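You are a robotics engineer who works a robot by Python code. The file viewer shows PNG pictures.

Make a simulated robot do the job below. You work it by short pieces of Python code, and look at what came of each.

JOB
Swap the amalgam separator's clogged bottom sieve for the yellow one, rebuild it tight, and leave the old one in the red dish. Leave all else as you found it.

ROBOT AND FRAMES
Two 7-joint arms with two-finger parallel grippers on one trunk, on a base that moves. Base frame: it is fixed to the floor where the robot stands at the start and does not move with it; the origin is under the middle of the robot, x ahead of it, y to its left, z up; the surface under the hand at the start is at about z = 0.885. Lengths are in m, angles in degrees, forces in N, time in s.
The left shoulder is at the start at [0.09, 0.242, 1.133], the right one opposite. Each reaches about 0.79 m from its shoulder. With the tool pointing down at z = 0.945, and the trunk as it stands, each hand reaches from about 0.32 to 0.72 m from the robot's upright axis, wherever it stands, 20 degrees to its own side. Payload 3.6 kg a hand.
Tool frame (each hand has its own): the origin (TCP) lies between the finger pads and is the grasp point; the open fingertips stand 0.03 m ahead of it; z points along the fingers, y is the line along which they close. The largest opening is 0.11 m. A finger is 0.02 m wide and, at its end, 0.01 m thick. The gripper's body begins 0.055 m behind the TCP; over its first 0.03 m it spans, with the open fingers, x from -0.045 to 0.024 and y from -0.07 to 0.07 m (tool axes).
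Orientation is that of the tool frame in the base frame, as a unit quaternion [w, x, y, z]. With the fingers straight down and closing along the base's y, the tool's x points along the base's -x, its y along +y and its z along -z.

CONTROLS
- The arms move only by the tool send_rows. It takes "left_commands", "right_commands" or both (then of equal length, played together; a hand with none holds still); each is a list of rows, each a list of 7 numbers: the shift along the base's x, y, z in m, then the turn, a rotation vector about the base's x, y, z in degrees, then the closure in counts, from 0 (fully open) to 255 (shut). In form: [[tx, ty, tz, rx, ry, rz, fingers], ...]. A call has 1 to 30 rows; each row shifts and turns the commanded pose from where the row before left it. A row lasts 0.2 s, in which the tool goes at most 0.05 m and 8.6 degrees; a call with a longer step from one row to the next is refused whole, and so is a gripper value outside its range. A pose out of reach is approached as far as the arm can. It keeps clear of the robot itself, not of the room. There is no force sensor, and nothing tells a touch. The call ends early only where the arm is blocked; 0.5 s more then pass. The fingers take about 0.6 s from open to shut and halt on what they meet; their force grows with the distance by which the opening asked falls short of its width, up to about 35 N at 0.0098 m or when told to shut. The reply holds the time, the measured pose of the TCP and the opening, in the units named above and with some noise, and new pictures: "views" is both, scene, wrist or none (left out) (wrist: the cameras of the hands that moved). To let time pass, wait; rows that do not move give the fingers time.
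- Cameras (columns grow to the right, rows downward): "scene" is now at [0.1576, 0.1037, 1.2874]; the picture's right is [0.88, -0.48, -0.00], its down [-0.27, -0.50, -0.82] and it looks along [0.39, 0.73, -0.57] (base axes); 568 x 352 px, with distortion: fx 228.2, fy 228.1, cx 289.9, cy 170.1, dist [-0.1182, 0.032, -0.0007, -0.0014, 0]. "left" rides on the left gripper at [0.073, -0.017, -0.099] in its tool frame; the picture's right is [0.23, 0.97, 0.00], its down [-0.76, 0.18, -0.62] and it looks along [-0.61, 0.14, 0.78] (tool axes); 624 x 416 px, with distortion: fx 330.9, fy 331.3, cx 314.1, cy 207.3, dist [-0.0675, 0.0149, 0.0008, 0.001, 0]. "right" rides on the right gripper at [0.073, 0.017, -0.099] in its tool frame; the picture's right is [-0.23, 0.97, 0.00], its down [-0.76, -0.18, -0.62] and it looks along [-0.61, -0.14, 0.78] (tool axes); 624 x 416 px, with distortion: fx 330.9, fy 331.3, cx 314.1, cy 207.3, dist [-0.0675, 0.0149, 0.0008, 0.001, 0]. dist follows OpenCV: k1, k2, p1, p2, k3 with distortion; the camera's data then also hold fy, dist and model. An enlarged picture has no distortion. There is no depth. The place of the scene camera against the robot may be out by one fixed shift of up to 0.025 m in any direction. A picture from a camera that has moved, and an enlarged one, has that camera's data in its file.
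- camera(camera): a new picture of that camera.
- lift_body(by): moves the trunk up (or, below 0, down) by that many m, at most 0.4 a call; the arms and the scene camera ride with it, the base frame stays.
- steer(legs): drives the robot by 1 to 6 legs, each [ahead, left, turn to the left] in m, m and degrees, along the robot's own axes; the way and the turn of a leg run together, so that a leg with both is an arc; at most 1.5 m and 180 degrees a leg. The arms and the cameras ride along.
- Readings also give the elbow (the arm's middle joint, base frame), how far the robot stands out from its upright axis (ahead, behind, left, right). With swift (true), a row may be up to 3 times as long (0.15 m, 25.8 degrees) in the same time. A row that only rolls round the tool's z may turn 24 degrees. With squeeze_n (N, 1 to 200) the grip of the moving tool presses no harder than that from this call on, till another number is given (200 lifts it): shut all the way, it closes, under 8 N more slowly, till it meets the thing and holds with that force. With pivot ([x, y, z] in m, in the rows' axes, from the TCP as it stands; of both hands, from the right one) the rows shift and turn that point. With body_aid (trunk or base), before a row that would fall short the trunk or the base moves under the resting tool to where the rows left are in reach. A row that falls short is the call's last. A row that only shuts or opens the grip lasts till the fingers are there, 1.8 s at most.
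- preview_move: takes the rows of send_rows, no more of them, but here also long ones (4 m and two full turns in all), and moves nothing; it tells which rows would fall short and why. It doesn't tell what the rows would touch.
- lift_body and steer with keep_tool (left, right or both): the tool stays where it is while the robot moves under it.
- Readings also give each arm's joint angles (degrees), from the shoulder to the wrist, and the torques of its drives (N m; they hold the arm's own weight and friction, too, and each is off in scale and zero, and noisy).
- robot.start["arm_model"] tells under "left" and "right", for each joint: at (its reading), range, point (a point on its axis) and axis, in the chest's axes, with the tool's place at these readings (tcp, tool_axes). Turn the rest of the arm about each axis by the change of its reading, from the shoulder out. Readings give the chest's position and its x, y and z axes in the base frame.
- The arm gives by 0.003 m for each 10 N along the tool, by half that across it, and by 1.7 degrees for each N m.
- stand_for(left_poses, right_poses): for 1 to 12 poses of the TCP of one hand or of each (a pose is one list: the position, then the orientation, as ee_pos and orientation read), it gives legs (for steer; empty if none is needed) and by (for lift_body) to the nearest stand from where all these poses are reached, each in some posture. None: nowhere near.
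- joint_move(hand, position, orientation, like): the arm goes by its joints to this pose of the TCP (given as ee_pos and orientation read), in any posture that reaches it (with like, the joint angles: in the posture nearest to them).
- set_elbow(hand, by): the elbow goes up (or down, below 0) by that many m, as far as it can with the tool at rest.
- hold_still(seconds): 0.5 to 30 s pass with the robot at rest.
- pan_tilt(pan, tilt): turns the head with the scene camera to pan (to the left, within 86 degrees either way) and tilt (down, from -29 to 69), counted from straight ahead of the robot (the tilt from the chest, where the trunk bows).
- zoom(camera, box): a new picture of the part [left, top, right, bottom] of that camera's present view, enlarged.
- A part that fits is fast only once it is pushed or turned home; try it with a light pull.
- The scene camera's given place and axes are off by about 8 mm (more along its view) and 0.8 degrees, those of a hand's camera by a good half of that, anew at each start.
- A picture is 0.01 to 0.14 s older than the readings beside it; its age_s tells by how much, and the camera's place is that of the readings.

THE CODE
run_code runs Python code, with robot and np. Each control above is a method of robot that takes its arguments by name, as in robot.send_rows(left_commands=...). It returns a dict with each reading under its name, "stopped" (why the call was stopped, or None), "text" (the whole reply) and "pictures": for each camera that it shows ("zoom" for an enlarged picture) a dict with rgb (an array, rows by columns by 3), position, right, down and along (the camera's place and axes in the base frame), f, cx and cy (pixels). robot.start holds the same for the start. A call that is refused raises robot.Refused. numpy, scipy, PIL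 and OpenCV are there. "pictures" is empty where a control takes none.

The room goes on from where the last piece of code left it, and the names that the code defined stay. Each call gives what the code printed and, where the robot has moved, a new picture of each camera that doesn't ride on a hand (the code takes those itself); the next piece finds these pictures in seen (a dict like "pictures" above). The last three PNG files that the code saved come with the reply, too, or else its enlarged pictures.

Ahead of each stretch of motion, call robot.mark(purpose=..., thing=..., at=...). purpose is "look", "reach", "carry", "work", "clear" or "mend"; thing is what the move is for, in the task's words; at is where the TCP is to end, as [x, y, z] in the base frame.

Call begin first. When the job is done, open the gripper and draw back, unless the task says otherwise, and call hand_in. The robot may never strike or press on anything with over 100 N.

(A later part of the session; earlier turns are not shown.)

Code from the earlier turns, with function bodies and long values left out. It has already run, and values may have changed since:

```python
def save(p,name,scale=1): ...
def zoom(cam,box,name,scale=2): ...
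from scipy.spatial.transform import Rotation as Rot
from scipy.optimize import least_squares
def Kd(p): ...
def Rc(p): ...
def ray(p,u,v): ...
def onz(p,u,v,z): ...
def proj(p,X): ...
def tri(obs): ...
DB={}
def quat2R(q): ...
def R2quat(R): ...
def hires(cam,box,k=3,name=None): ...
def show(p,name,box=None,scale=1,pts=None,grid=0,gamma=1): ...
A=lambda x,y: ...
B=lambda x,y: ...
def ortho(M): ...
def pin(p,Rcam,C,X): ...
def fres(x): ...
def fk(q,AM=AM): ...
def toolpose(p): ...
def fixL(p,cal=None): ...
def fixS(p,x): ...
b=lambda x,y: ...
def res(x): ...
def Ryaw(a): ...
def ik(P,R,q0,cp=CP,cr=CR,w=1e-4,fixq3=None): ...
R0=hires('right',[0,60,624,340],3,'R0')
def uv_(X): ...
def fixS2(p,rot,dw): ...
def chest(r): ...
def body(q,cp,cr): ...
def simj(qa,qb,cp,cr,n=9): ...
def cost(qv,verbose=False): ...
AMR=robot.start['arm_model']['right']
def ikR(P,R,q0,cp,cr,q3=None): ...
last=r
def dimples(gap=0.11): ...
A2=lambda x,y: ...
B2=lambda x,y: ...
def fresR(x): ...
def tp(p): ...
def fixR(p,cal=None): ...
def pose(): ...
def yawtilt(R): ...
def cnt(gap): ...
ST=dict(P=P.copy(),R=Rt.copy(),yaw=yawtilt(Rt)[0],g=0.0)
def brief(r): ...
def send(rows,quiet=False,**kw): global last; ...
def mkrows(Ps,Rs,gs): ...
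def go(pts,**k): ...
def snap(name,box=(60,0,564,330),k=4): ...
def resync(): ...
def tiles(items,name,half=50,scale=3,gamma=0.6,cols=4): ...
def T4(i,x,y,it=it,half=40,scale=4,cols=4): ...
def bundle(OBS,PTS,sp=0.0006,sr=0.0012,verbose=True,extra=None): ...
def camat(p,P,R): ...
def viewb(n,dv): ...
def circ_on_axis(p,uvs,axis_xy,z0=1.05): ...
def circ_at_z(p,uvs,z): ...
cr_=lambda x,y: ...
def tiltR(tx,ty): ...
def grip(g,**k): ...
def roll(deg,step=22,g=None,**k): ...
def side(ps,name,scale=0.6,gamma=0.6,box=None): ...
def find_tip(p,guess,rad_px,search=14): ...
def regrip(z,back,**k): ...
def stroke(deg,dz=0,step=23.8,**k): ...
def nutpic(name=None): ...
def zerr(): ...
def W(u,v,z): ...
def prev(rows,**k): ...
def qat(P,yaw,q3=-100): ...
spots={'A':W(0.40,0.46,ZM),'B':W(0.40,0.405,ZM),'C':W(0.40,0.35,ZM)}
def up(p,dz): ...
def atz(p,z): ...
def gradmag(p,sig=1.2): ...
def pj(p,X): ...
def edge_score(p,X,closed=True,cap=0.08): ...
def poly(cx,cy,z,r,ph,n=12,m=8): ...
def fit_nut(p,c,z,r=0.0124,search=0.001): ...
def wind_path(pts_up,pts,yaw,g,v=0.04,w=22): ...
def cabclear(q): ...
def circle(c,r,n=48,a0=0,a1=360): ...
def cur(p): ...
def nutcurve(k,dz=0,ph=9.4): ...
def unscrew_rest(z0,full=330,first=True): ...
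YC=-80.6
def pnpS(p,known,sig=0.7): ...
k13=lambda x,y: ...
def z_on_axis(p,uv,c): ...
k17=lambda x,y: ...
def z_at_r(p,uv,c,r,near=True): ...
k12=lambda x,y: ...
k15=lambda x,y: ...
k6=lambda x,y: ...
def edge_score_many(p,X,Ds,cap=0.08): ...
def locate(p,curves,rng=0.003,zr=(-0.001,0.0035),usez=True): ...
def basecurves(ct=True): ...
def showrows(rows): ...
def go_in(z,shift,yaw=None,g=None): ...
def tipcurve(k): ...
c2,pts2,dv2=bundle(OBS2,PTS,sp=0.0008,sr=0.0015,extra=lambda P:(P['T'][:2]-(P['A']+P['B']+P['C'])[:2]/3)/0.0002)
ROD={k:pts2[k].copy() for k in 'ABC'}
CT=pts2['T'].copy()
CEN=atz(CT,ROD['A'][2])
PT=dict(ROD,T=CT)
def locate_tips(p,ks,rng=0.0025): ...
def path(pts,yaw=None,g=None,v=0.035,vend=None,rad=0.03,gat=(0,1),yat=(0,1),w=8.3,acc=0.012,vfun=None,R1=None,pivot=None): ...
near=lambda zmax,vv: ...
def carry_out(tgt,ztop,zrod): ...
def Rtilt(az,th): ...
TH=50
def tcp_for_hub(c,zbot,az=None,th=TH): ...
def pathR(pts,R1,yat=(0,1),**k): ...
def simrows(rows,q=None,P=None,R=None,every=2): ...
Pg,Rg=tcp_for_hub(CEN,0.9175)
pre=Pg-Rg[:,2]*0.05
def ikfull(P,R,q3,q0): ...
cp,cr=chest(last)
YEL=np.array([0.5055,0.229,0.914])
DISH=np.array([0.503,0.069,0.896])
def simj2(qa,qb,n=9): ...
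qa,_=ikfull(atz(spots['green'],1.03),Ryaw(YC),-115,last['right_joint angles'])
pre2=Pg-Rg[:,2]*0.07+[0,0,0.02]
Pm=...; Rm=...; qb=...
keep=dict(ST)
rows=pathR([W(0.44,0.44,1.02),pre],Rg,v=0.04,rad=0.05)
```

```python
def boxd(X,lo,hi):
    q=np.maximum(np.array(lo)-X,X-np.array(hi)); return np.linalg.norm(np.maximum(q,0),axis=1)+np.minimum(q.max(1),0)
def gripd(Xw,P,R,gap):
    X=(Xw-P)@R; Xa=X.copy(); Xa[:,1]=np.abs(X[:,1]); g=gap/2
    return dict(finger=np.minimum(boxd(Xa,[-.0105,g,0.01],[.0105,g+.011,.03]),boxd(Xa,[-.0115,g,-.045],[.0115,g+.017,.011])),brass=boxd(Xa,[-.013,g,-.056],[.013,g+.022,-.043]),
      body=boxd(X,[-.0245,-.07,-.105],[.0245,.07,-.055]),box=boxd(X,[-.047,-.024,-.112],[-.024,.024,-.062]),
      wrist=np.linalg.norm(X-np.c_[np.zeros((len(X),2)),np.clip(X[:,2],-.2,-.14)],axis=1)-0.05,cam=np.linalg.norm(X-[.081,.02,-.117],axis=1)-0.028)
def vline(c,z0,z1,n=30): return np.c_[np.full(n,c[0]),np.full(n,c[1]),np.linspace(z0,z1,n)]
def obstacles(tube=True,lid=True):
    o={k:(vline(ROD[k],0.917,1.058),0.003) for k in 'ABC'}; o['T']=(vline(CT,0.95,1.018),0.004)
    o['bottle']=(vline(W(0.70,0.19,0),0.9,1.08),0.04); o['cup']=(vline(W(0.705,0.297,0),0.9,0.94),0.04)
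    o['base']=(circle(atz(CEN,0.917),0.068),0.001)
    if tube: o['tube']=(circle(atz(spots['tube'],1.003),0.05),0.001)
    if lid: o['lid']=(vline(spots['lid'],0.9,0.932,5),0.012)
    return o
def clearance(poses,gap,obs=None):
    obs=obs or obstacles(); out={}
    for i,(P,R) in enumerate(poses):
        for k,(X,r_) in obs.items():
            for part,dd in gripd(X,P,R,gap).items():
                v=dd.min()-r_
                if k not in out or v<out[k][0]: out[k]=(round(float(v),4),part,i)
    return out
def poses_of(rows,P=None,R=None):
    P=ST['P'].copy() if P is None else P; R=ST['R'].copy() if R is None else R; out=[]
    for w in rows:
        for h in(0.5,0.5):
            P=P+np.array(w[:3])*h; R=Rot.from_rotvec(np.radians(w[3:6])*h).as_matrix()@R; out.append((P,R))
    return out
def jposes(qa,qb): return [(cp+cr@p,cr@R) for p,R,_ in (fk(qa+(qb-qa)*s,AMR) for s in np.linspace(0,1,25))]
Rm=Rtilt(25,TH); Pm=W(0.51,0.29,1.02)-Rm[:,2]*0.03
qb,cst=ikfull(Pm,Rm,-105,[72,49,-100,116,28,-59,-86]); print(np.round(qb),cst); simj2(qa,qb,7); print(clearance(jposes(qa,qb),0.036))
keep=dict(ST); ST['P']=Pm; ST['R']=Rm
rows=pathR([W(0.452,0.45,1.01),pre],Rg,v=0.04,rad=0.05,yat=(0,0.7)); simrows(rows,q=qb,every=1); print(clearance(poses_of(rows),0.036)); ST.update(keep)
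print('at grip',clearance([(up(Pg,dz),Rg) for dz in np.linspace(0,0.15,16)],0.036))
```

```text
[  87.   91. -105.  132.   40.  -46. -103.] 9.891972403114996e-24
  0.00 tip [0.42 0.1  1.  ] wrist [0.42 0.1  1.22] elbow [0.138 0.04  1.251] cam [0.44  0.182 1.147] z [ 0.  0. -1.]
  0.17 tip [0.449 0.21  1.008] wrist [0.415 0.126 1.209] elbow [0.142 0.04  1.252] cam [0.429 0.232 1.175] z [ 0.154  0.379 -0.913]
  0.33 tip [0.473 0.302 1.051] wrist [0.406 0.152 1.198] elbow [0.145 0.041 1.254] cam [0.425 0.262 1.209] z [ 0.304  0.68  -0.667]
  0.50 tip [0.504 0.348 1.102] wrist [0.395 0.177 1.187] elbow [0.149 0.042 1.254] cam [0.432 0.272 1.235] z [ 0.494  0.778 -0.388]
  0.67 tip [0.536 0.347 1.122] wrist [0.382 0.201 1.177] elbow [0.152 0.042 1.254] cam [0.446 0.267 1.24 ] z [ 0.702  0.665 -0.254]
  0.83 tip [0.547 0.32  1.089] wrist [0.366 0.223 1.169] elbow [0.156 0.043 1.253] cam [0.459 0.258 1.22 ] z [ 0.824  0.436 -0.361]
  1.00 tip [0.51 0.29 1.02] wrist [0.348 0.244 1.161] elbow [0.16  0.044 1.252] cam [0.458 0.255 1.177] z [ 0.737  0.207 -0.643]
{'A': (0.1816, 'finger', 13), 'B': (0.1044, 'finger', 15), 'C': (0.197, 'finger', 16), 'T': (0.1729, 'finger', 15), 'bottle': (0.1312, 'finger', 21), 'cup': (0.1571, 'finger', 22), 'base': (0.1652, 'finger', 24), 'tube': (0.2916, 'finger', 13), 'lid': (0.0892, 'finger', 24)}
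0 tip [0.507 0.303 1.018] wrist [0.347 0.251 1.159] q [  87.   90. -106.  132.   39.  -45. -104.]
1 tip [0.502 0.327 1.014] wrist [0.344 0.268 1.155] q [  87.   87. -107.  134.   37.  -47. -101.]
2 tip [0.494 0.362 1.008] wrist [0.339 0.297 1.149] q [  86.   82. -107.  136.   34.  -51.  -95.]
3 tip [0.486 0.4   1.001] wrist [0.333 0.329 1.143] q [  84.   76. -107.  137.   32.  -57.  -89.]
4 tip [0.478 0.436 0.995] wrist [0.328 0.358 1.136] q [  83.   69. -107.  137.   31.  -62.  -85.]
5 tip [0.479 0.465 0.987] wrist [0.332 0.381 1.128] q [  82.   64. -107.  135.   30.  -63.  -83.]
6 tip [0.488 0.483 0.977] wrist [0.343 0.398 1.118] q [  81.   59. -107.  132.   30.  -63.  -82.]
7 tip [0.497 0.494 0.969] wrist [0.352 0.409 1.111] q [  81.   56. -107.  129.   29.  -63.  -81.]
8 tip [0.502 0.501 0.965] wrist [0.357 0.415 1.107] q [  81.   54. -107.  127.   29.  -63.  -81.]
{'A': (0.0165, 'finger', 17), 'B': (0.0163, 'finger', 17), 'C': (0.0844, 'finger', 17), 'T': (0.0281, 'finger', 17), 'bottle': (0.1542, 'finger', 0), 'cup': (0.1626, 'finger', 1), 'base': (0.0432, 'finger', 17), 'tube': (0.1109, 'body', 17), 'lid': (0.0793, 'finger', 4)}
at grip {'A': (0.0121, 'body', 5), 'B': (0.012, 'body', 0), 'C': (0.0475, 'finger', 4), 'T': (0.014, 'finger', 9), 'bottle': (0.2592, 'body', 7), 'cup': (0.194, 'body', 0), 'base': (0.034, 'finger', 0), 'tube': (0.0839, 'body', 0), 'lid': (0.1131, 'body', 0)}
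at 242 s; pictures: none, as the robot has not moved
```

```python
robot.mark(purpose='clear',thing='green sieve',at=list(atz(ST['P'],1.03)))
grip(cnt(0.036),quiet=True); M3=nutpic('Mgreen'); M3['ST']=dict(ST)
go([atz(ST['P'],1.03)],v=0.045,acc=0.018,vend=0.015)
robot.mark(purpose='reach',thing='clogged bottom sieve by its hub',at=list(Pg))
def jmove(P,R,like):
    global last
    r=robot.joint_move(hand='right',position=[float(x) for x in P],orientation=R2quat(R),like=[float(x) for x in like]); last=r
    ST['P']=np.array(P,float); ST['R']=R.copy(); return r
def brief(r):
    P,R=pose(); e=np.degrees(Rot.from_matrix(R@ST['R'].T).as_rotvec())
    print(f"t={r['t']} P={P} err(mm)={np.round((P-ST['P'])*1000,1)} read={np.round((np.array(r['right_ee_pos'])-ST['P'])*1000,1)} rot err={np.round(e,2)} gap={r['right_finger_gap']} q={r['right_joint angles']} tq={r['right_joint torques']} elbow={r['right_elbow']} stopped={r['stopped']}")
    extra=[l for l in r['text'].split('\n') if l and ':' not in l]
    if extra: print('   !',extra)
    return P,R
qa=np.array(last['right_joint angles']); print(clearance(jposes(qa,qb),0.036))
r=jmove(Pm,Rm,qb); brief(r)
rows=pathR([W(0.452,0.45,1.01),pre],Rg,v=0.04,rad=0.05,yat=(0,0.7)); prev(rows)
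```

```text
t=243.5 P=[0.3976 0.167  1.0307] err(mm)=[-0.7  0.5  0.7] yaw=-80.5 (+0.09) tilt=(0.03,-0.16) gap=0.036 q=[106.4, 95.3, -108.4, 103.8, -123.9, 100.5, -103.2] tq=[5.44, -4.34, 5.57, -0.21, 0.17, 0.02, -0.21] elbow=[0.1284, 0.0583, 1.2526] stopped=None
{'A': (0.1811, 'finger', 13), 'B': (0.104, 'finger', 15), 'C': (0.1968, 'finger', 16), 'T': (0.1724, 'finger', 15), 'bottle': (0.1315, 'finger', 21), 'cup': (0.1572, 'finger', 22), 'base': (0.1652, 'finger', 24), 'tube': (0.291, 'finger', 13), 'lid': (0.0892, 'finger', 24)}
t=247.2 P=[0.4364 0.3587 1.0392] err(mm)=[ 0.7 -0.2 -0.1] read=[-1.  -1.   0.6] rot err=[0.05 0.05 0.15] gap=0.036 q=[88.6, 90.8, -106.5, 131.9, 40.0, -45.7, -103.4] tq=[6.65, -0.26, 5.23, 0.88, -0.2, 0.08, -0.25] elbow=[0.1528, 0.0717, 1.252] stopped=None
9 every row is in reach
at 247 s; pictures: scene, 1364_zoom.png, 1365_zoom.png, 1366_zoom.png
```

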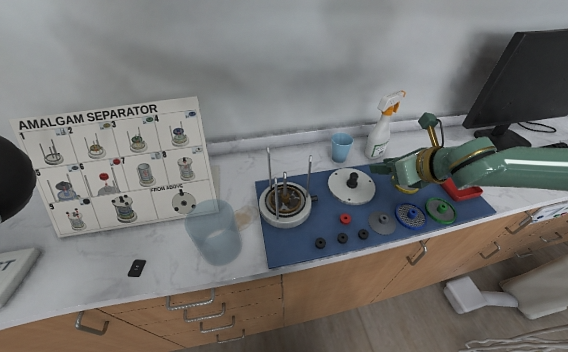

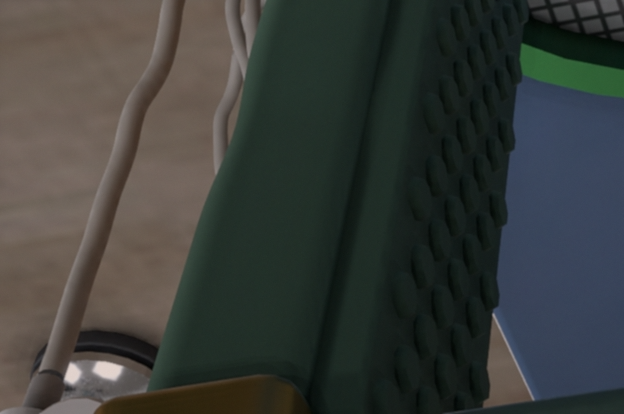

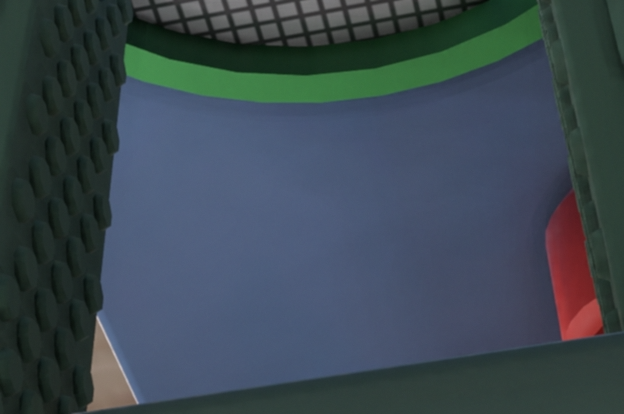

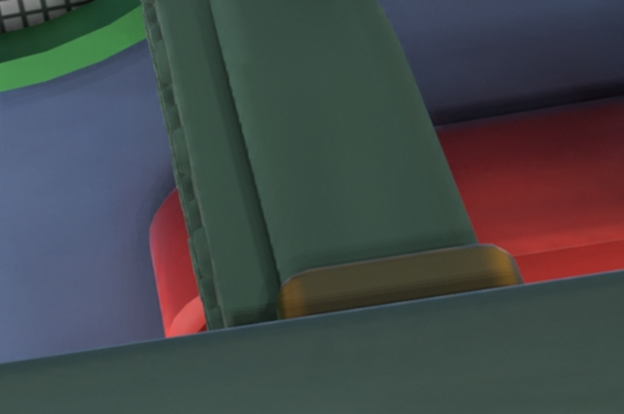

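```python
J0=snap('J0',box=(0,0,624,330),k=3); J0['ST']=dict(ST)
send(rows)
J1=snap('J1',box=(0,0,624,330)); J1['ST']=dict(ST); p=cur(J1)
print(pj(p,[PT[k] for k in 'ABCT']))
show(p,'a.png',scale=0.62,gamma=0.7,grid=100,pts=pj(p,np.vstack([tipcurve(k)[::3] for k in 'ABCT']+[circle(atz(CEN,0.939),0.011,24),circle(atz(CEN,0.9265),0.042,60)])))
show(J0,'b.png',scale=0.6,gamma=0.7)
S14=hires('scene',[235,130,400,280],4,'S14'); show(S14,'c.png',scale=1.4,gamma=0.7)
```

```text
t=249.5 P=[0.3966 0.5608 0.9841] err(mm)=[-0.2  0.3 -0.3] read=[-1.1  0.4 -0.9] rot err=[ 0.32  0.08 -0.01] gap=0.036 q=[74.3, 55.2, -100.6, 127.4, 30.0, -64.1, -84.3] tq=[11.48, 1.2, 5.13, 2.35, -0.35, 0.0, -0.23] elbow=[0.2825, 0.1879, 1.1888] stopped=None
[[   98.2762   314.6693]
 [ 2192.8124  -286.3875]
 [  878.5838 -1184.7595]
 [ 1195.215    138.8537]]
at 250 s; pictures: scene, a.png, b.png, c.png
```

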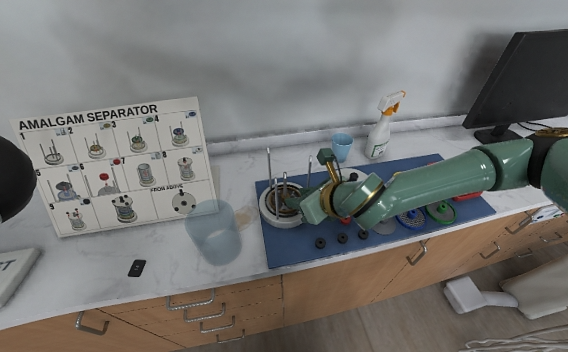

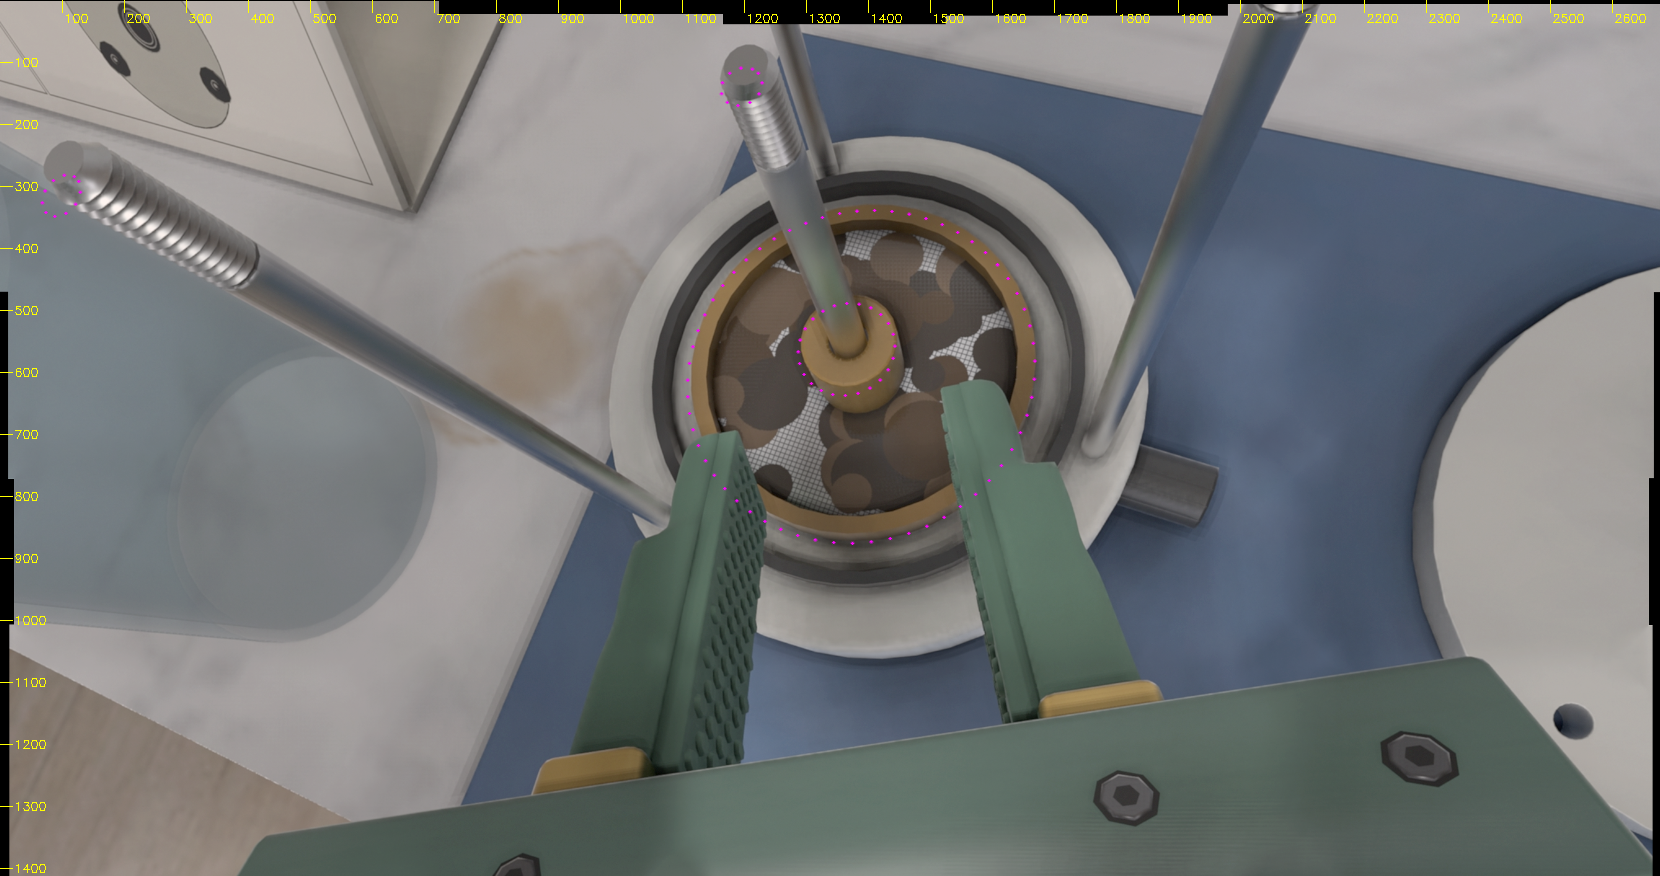

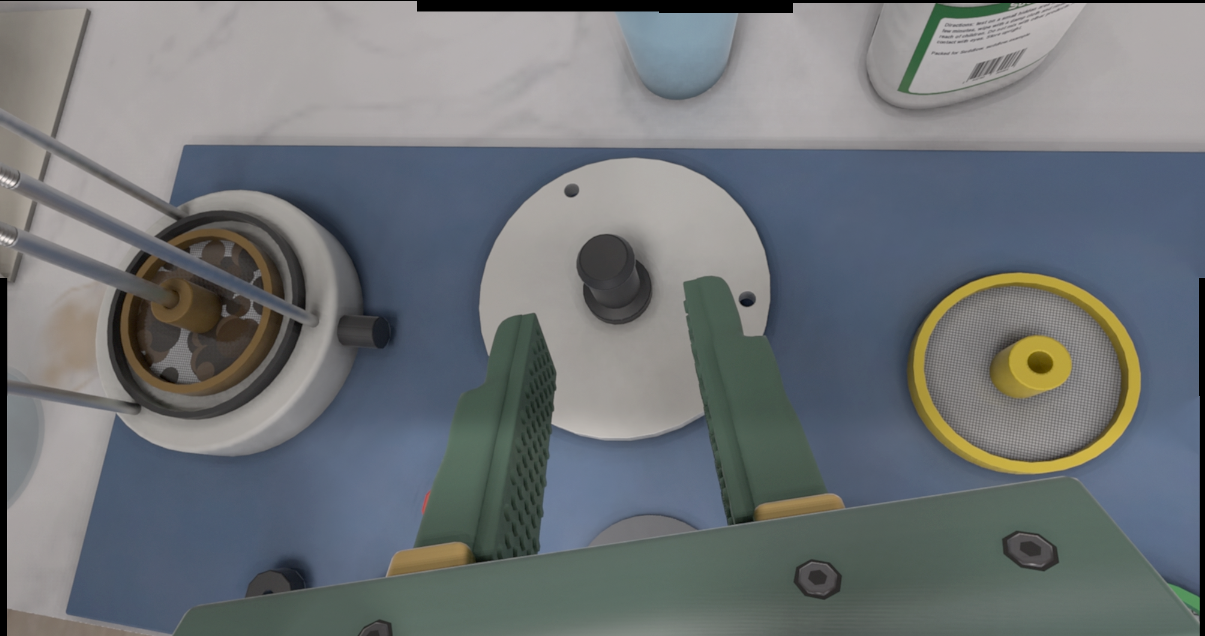

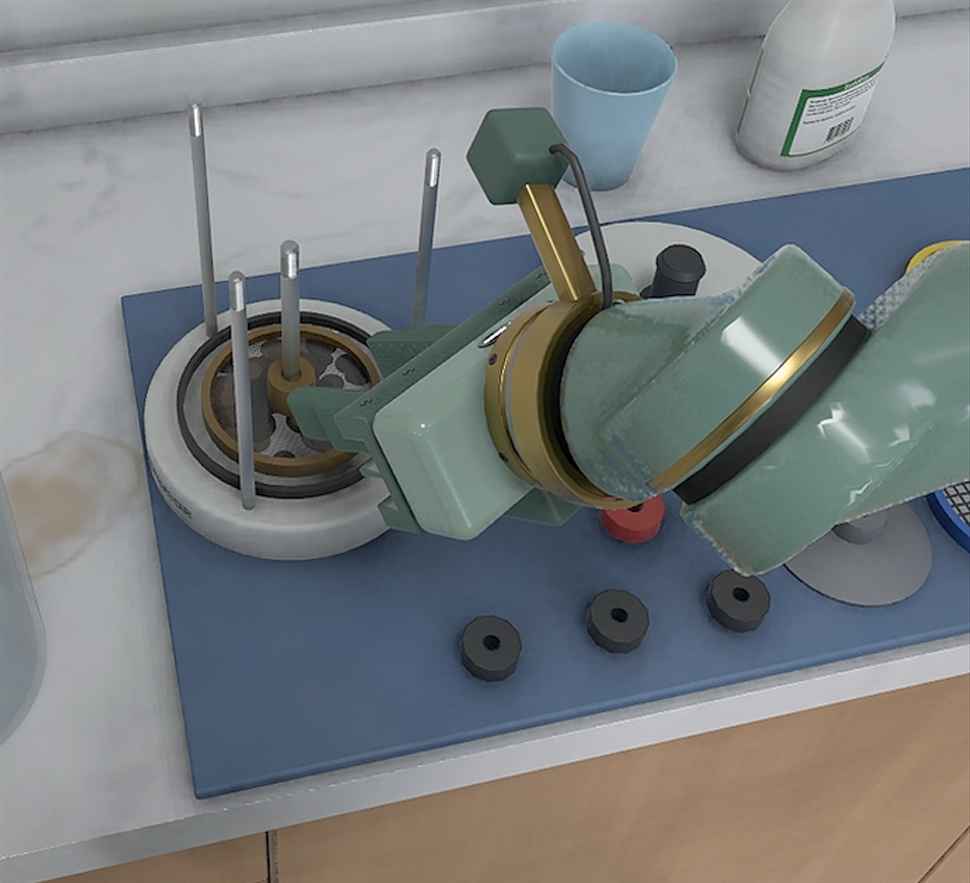

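```python
k62=lambda x,y:np.array([x,y])/0.62
it=[(J1,*k62(68,163),'A'),(J1,*k62(746,64),'T'),(J1,*k62(848,340),'hub'),(J1,*k62(412,209),'bd'),(J1,*k62(1095,447),'footB'),(J1,*k62(828,165),'footC'),(J1,*k62(255,267),'thrA'),(J1,*k62(1290,8),'thrB')]
tiles(it,'a.png',half=90,scale=2.4,cols=4)
```

```text
at 250 s; pictures: a.png
```

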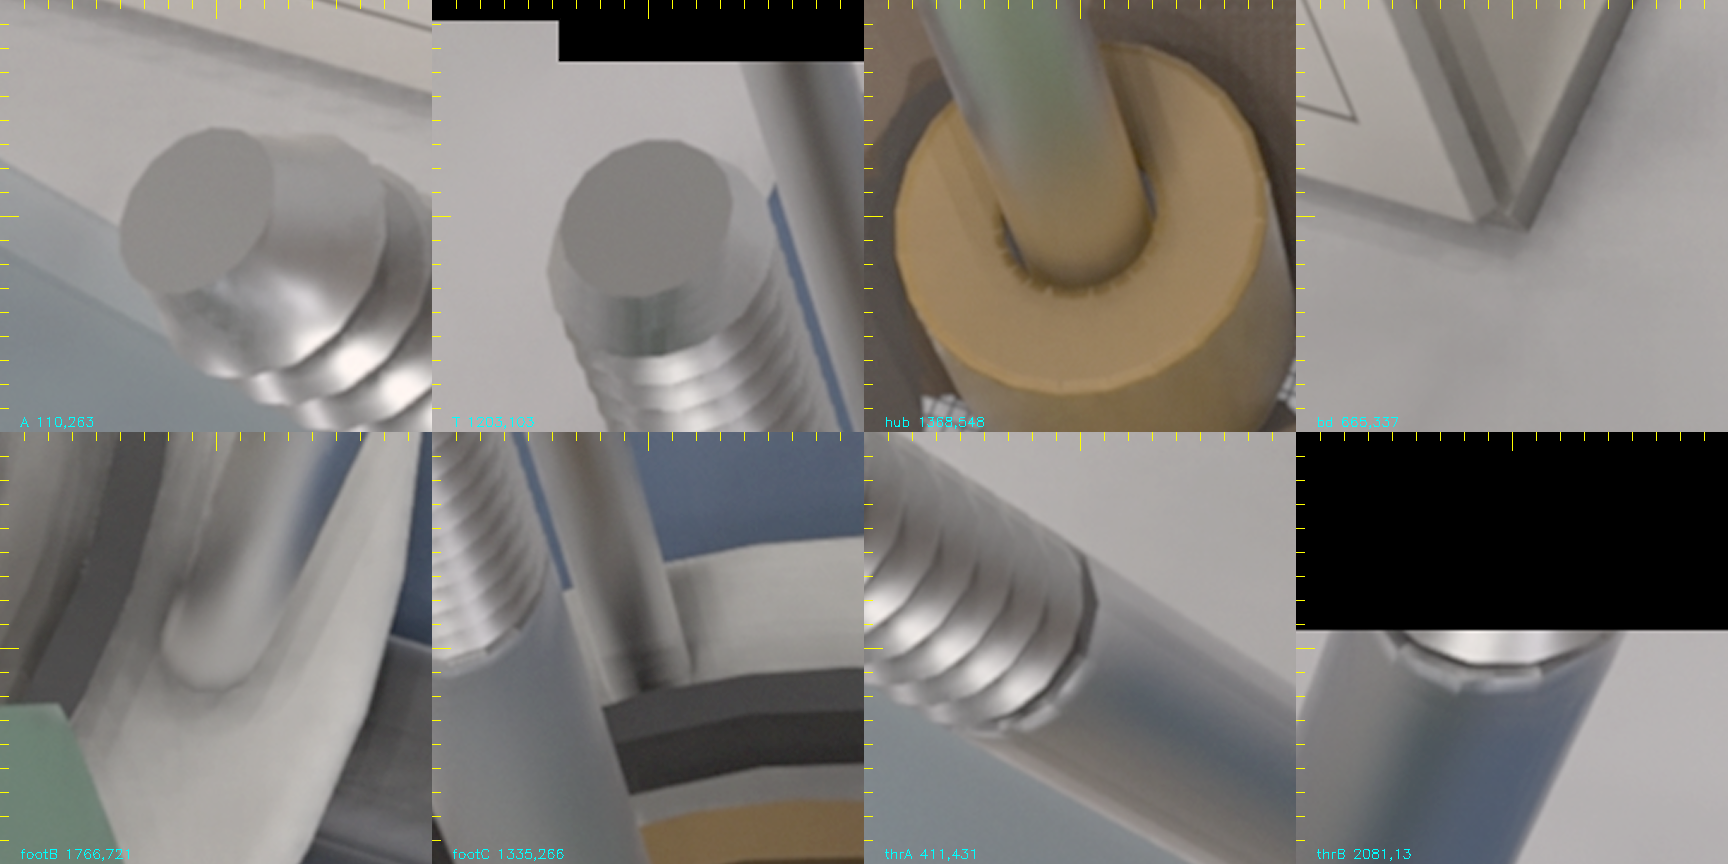

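```python
TT=lambda i,x,y:np.array(T4c(i,x,y))
def T4c(i,x,y,half=90,scale=2.4,cols=4):
    p_,u,v=it[i][:3]; w=2*half*scale
    return (round(u)+((x-(i%cols)*w)-half*scale)/scale, round(v)+((y-(i//cols)*w)-half*scale)/scale)
ob=dict(A=TT(0,196,212),T=TT(1,646,218),hub=TT(2,1081,216),bd=TT(3,1476,224),fB=TT(4,210,643),fC=TT(5,654,662))
def f(x,show_=False):
    R=Rot.from_rotvec(x[3:6]).as_matrix()@tp(J1)[1]; p=camat(J1,ST['P']+x[:3],R)
    X=dict(A=PT['A'],T=PT['T'],hub=atz(CEN,0.939+x[6]),bd=pts2['bd'],fB=atz(ROD['B'],0.916+x[7]),fC=atz(ROD['C'],0.916+x[7]))
    sg=dict(A=1,T=1,hub=2,bd=3,fB=2,fC=3); r={k:pj(p,X[k])[0]-ob[k] for k in ob}
    if show_: print({k:np.round(v,1) for k,v in r.items()})
    return np.r_[np.ravel([r[k]/sg[k] for k in r]),x[3:6]/0.003,x[6:]/0.002]
s=least_squares(f,np.zeros(8),x_scale=0.001); f(s.x,True); print(s.x[:3]*1000,np.degrees(s.x[3:6]),s.x[6:]*1000)
print('in tool axes',Rg.T@s.x[:3]*1000)
# heights from the earlier straight-down views together with this one
J1c=camat(J1,ST['P']+s.x[:3],Rot.from_rotvec(s.x[3:6]).as_matrix()@tp(J1)[1])
F2c=viewb('F2',dv2)
print('blue hub',circ_on_axis(F2c,[k62(*q) for q in [(793,402),(904,402),(848,357),(808,372),(889,372)]],CEN[:2],0.98))
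Hg=DB['F3']; p3=camat(Hg,Hg['ST']['P']-np.array([0.0011165,0.0013043,0.0018891]),tp(Hg)[1])
k55=lambda x,y:np.array([x,y])/0.55
print('green hub',circ_on_axis(p3,[k55(*q) for q in [(704,322),(795,322),(749,284),(716,297),(782,297)]],CEN[:2],0.96),'rod feet',z_on_axis(p3,k55(538,195),ROD['A']),z_on_axis(p3,k55(924,100),ROD['C']))
show(J1c,'a.png',box=[950,50,1950,1100],scale=1.1,gamma=0.7,pts=pj(J1c,np.vstack([tipcurve('T')[::3],circle(atz(CEN,0.939+s.x[6]),0.011,24),circle(atz(CEN,0.9265+s.x[6]),0.042,60)])))
```

```text
{'A': array([-0., -0.]), 'T': array([-0.1,  0.2]), 'hub': array([ 0.3, -0.5]), 'bd': array([ 2.6, -2.9]), 'fB': array([ 1.1, -0.5]), 'fC': array([-3.1,  2.6])}
[-2.4579 -0.562  -0.7858] [-0.0745 -0.0756 -0.0962] [-1.2726  0.8026]
in tool axes [-2.0487 -1.1363 -1.219 ]
blue hub (array([0.9819, 0.0108]), array([-0.04,  0.02, -0.05,  0.06,  0.01]))
green hub (array([0.9611, 0.0107]), array([ 0.04, -0.03,  0.  ,  0.13, -0.14])) rod feet (np.float64(0.9174030802447855), np.float64(0.00031216807611926544)) (np.float64(0.920227500865772), np.float64(0.0003759525501264783))
at 250 s; pictures: a.png
```

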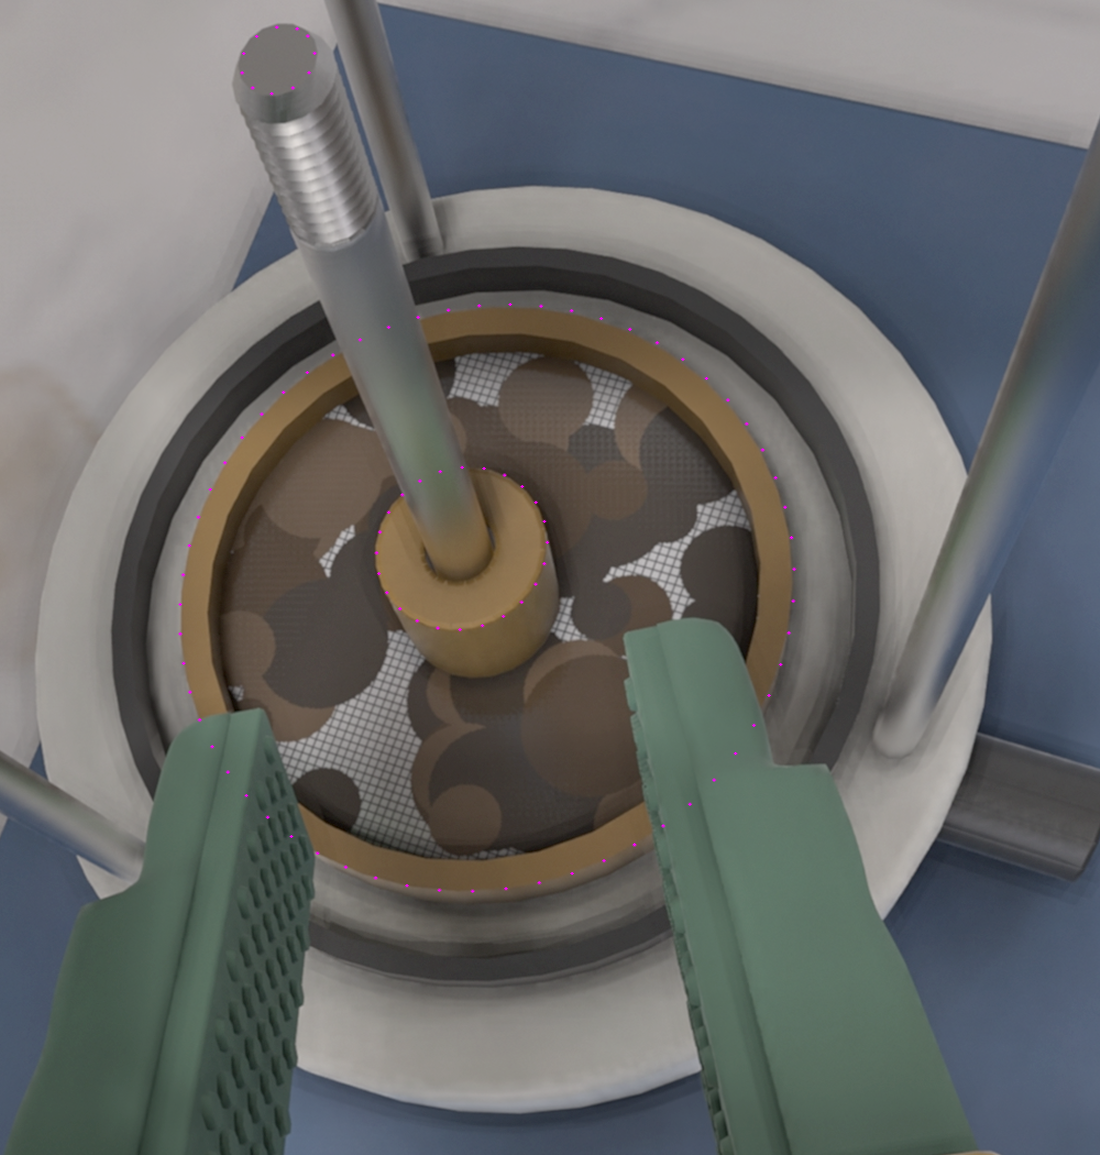

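```python
OFFT=-s.x[:3].copy()
Pg,Rg=tcp_for_hub(CEN,0.9168)
Rgc=Rot.from_rotvec(np.radians([-0.25,0,0.08])).as_matrix()@Rg
send(pathR([Pg+OFFT],Rgc,v=0.016,acc=0.008,g=cnt(0.034)))
J2=snap('J2',box=(100,0,524,330)); J2['ST']=dict(ST)
grip(255)
J3=snap('J3',box=(100,0,524,330)); J3['ST']=dict(ST)
side([J2,J3],'a.png',scale=0.55,gamma=0.7)
```

```text
t=251.0 P=[0.428  0.584  0.9523] err(mm)=[-0.6 -1.5 -0.1] read=[-0.5 -1.9  0.1] rot err=[-0.03  0.17 -0.08] gap=0.034 q=[72.8, 48.6, -100.7, 115.8, 28.1, -58.4, -86.4] tq=[12.22, 1.21, 5.37, 2.32, -0.43, -0.08, -0.17] elbow=[0.2975, 0.2192, 1.1727] stopped=None
t=251.6 P=[0.4286 0.5855 0.9533] err(mm)=[-0.1  0.   0.9] read=[-0.6 -1.2  0.5] rot err=[-0.02  0.19 -0.08] gap=0.02 q=[72.9, 48.5, -100.7, 115.8, 28.2, -58.3, -86.5] tq=[11.91, 0.43, 5.37, 1.5, -0.36, -0.17, -0.15] elbow=[0.2954, 0.2213, 1.1741] stopped=None
at 252 s; pictures: scene, a.png
```

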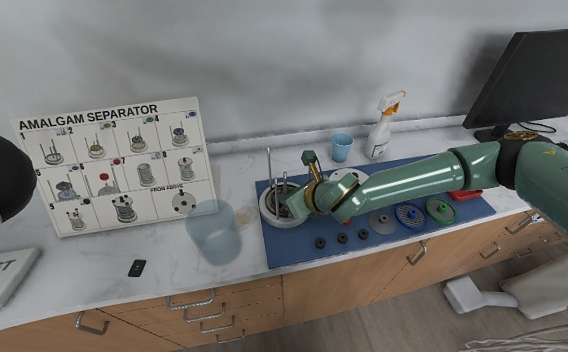

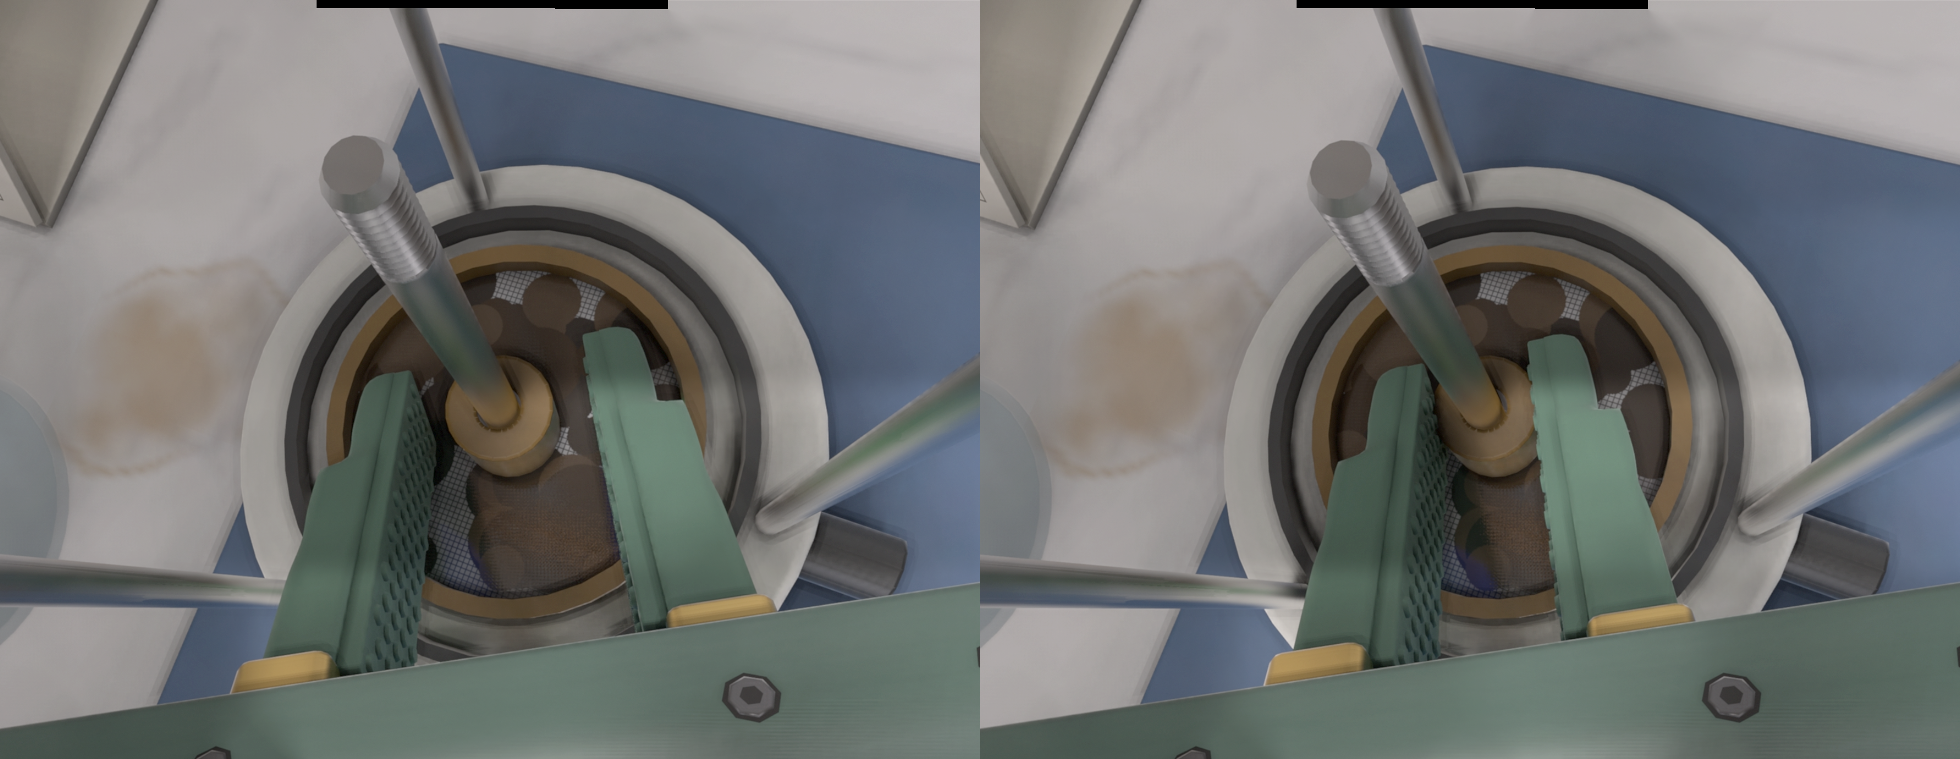

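```python
robot.mark(purpose='carry',thing='clogged sieve to the red dish',at=[0.49,0.075,0.935])
rows=pathR([up(ST['P'],0.112)],ST['R'],v=0.018,acc=0.008); prev(rows); send(rows)
J4=snap('J4',box=(0,0,624,330)); J4['ST']=dict(ST); show(J4,'a.png',scale=0.5,gamma=0.7)
S15=hires('scene',[390,150,500,215],6,'S15'); show(S15,'b.png',scale=1.7,grid=50,gamma=0.7)
show(R0,'c.png',box=[860,150,1400,680],scale=2,grid=50,gamma=0.6)
```

```text
8 every row is in reach
t=253.7 P=[0.4286 0.5856 1.0644] err(mm)=[-0.1  0.1  0. ] read=[-0.5  0.   1. ] rot err=[-0.12  0.14 -0.12] gap=0.02 q=[88.6, 52.3, -98.4, 125.8, 50.3, -67.0, -90.4] tq=[12.92, -0.91, 6.1, 1.03, -0.45, -0.09, -0.18] elbow=[0.2993, 0.2078, 1.2341] stopped=None
at 254 s; pictures: scene, a.png, b.png, c.png
```

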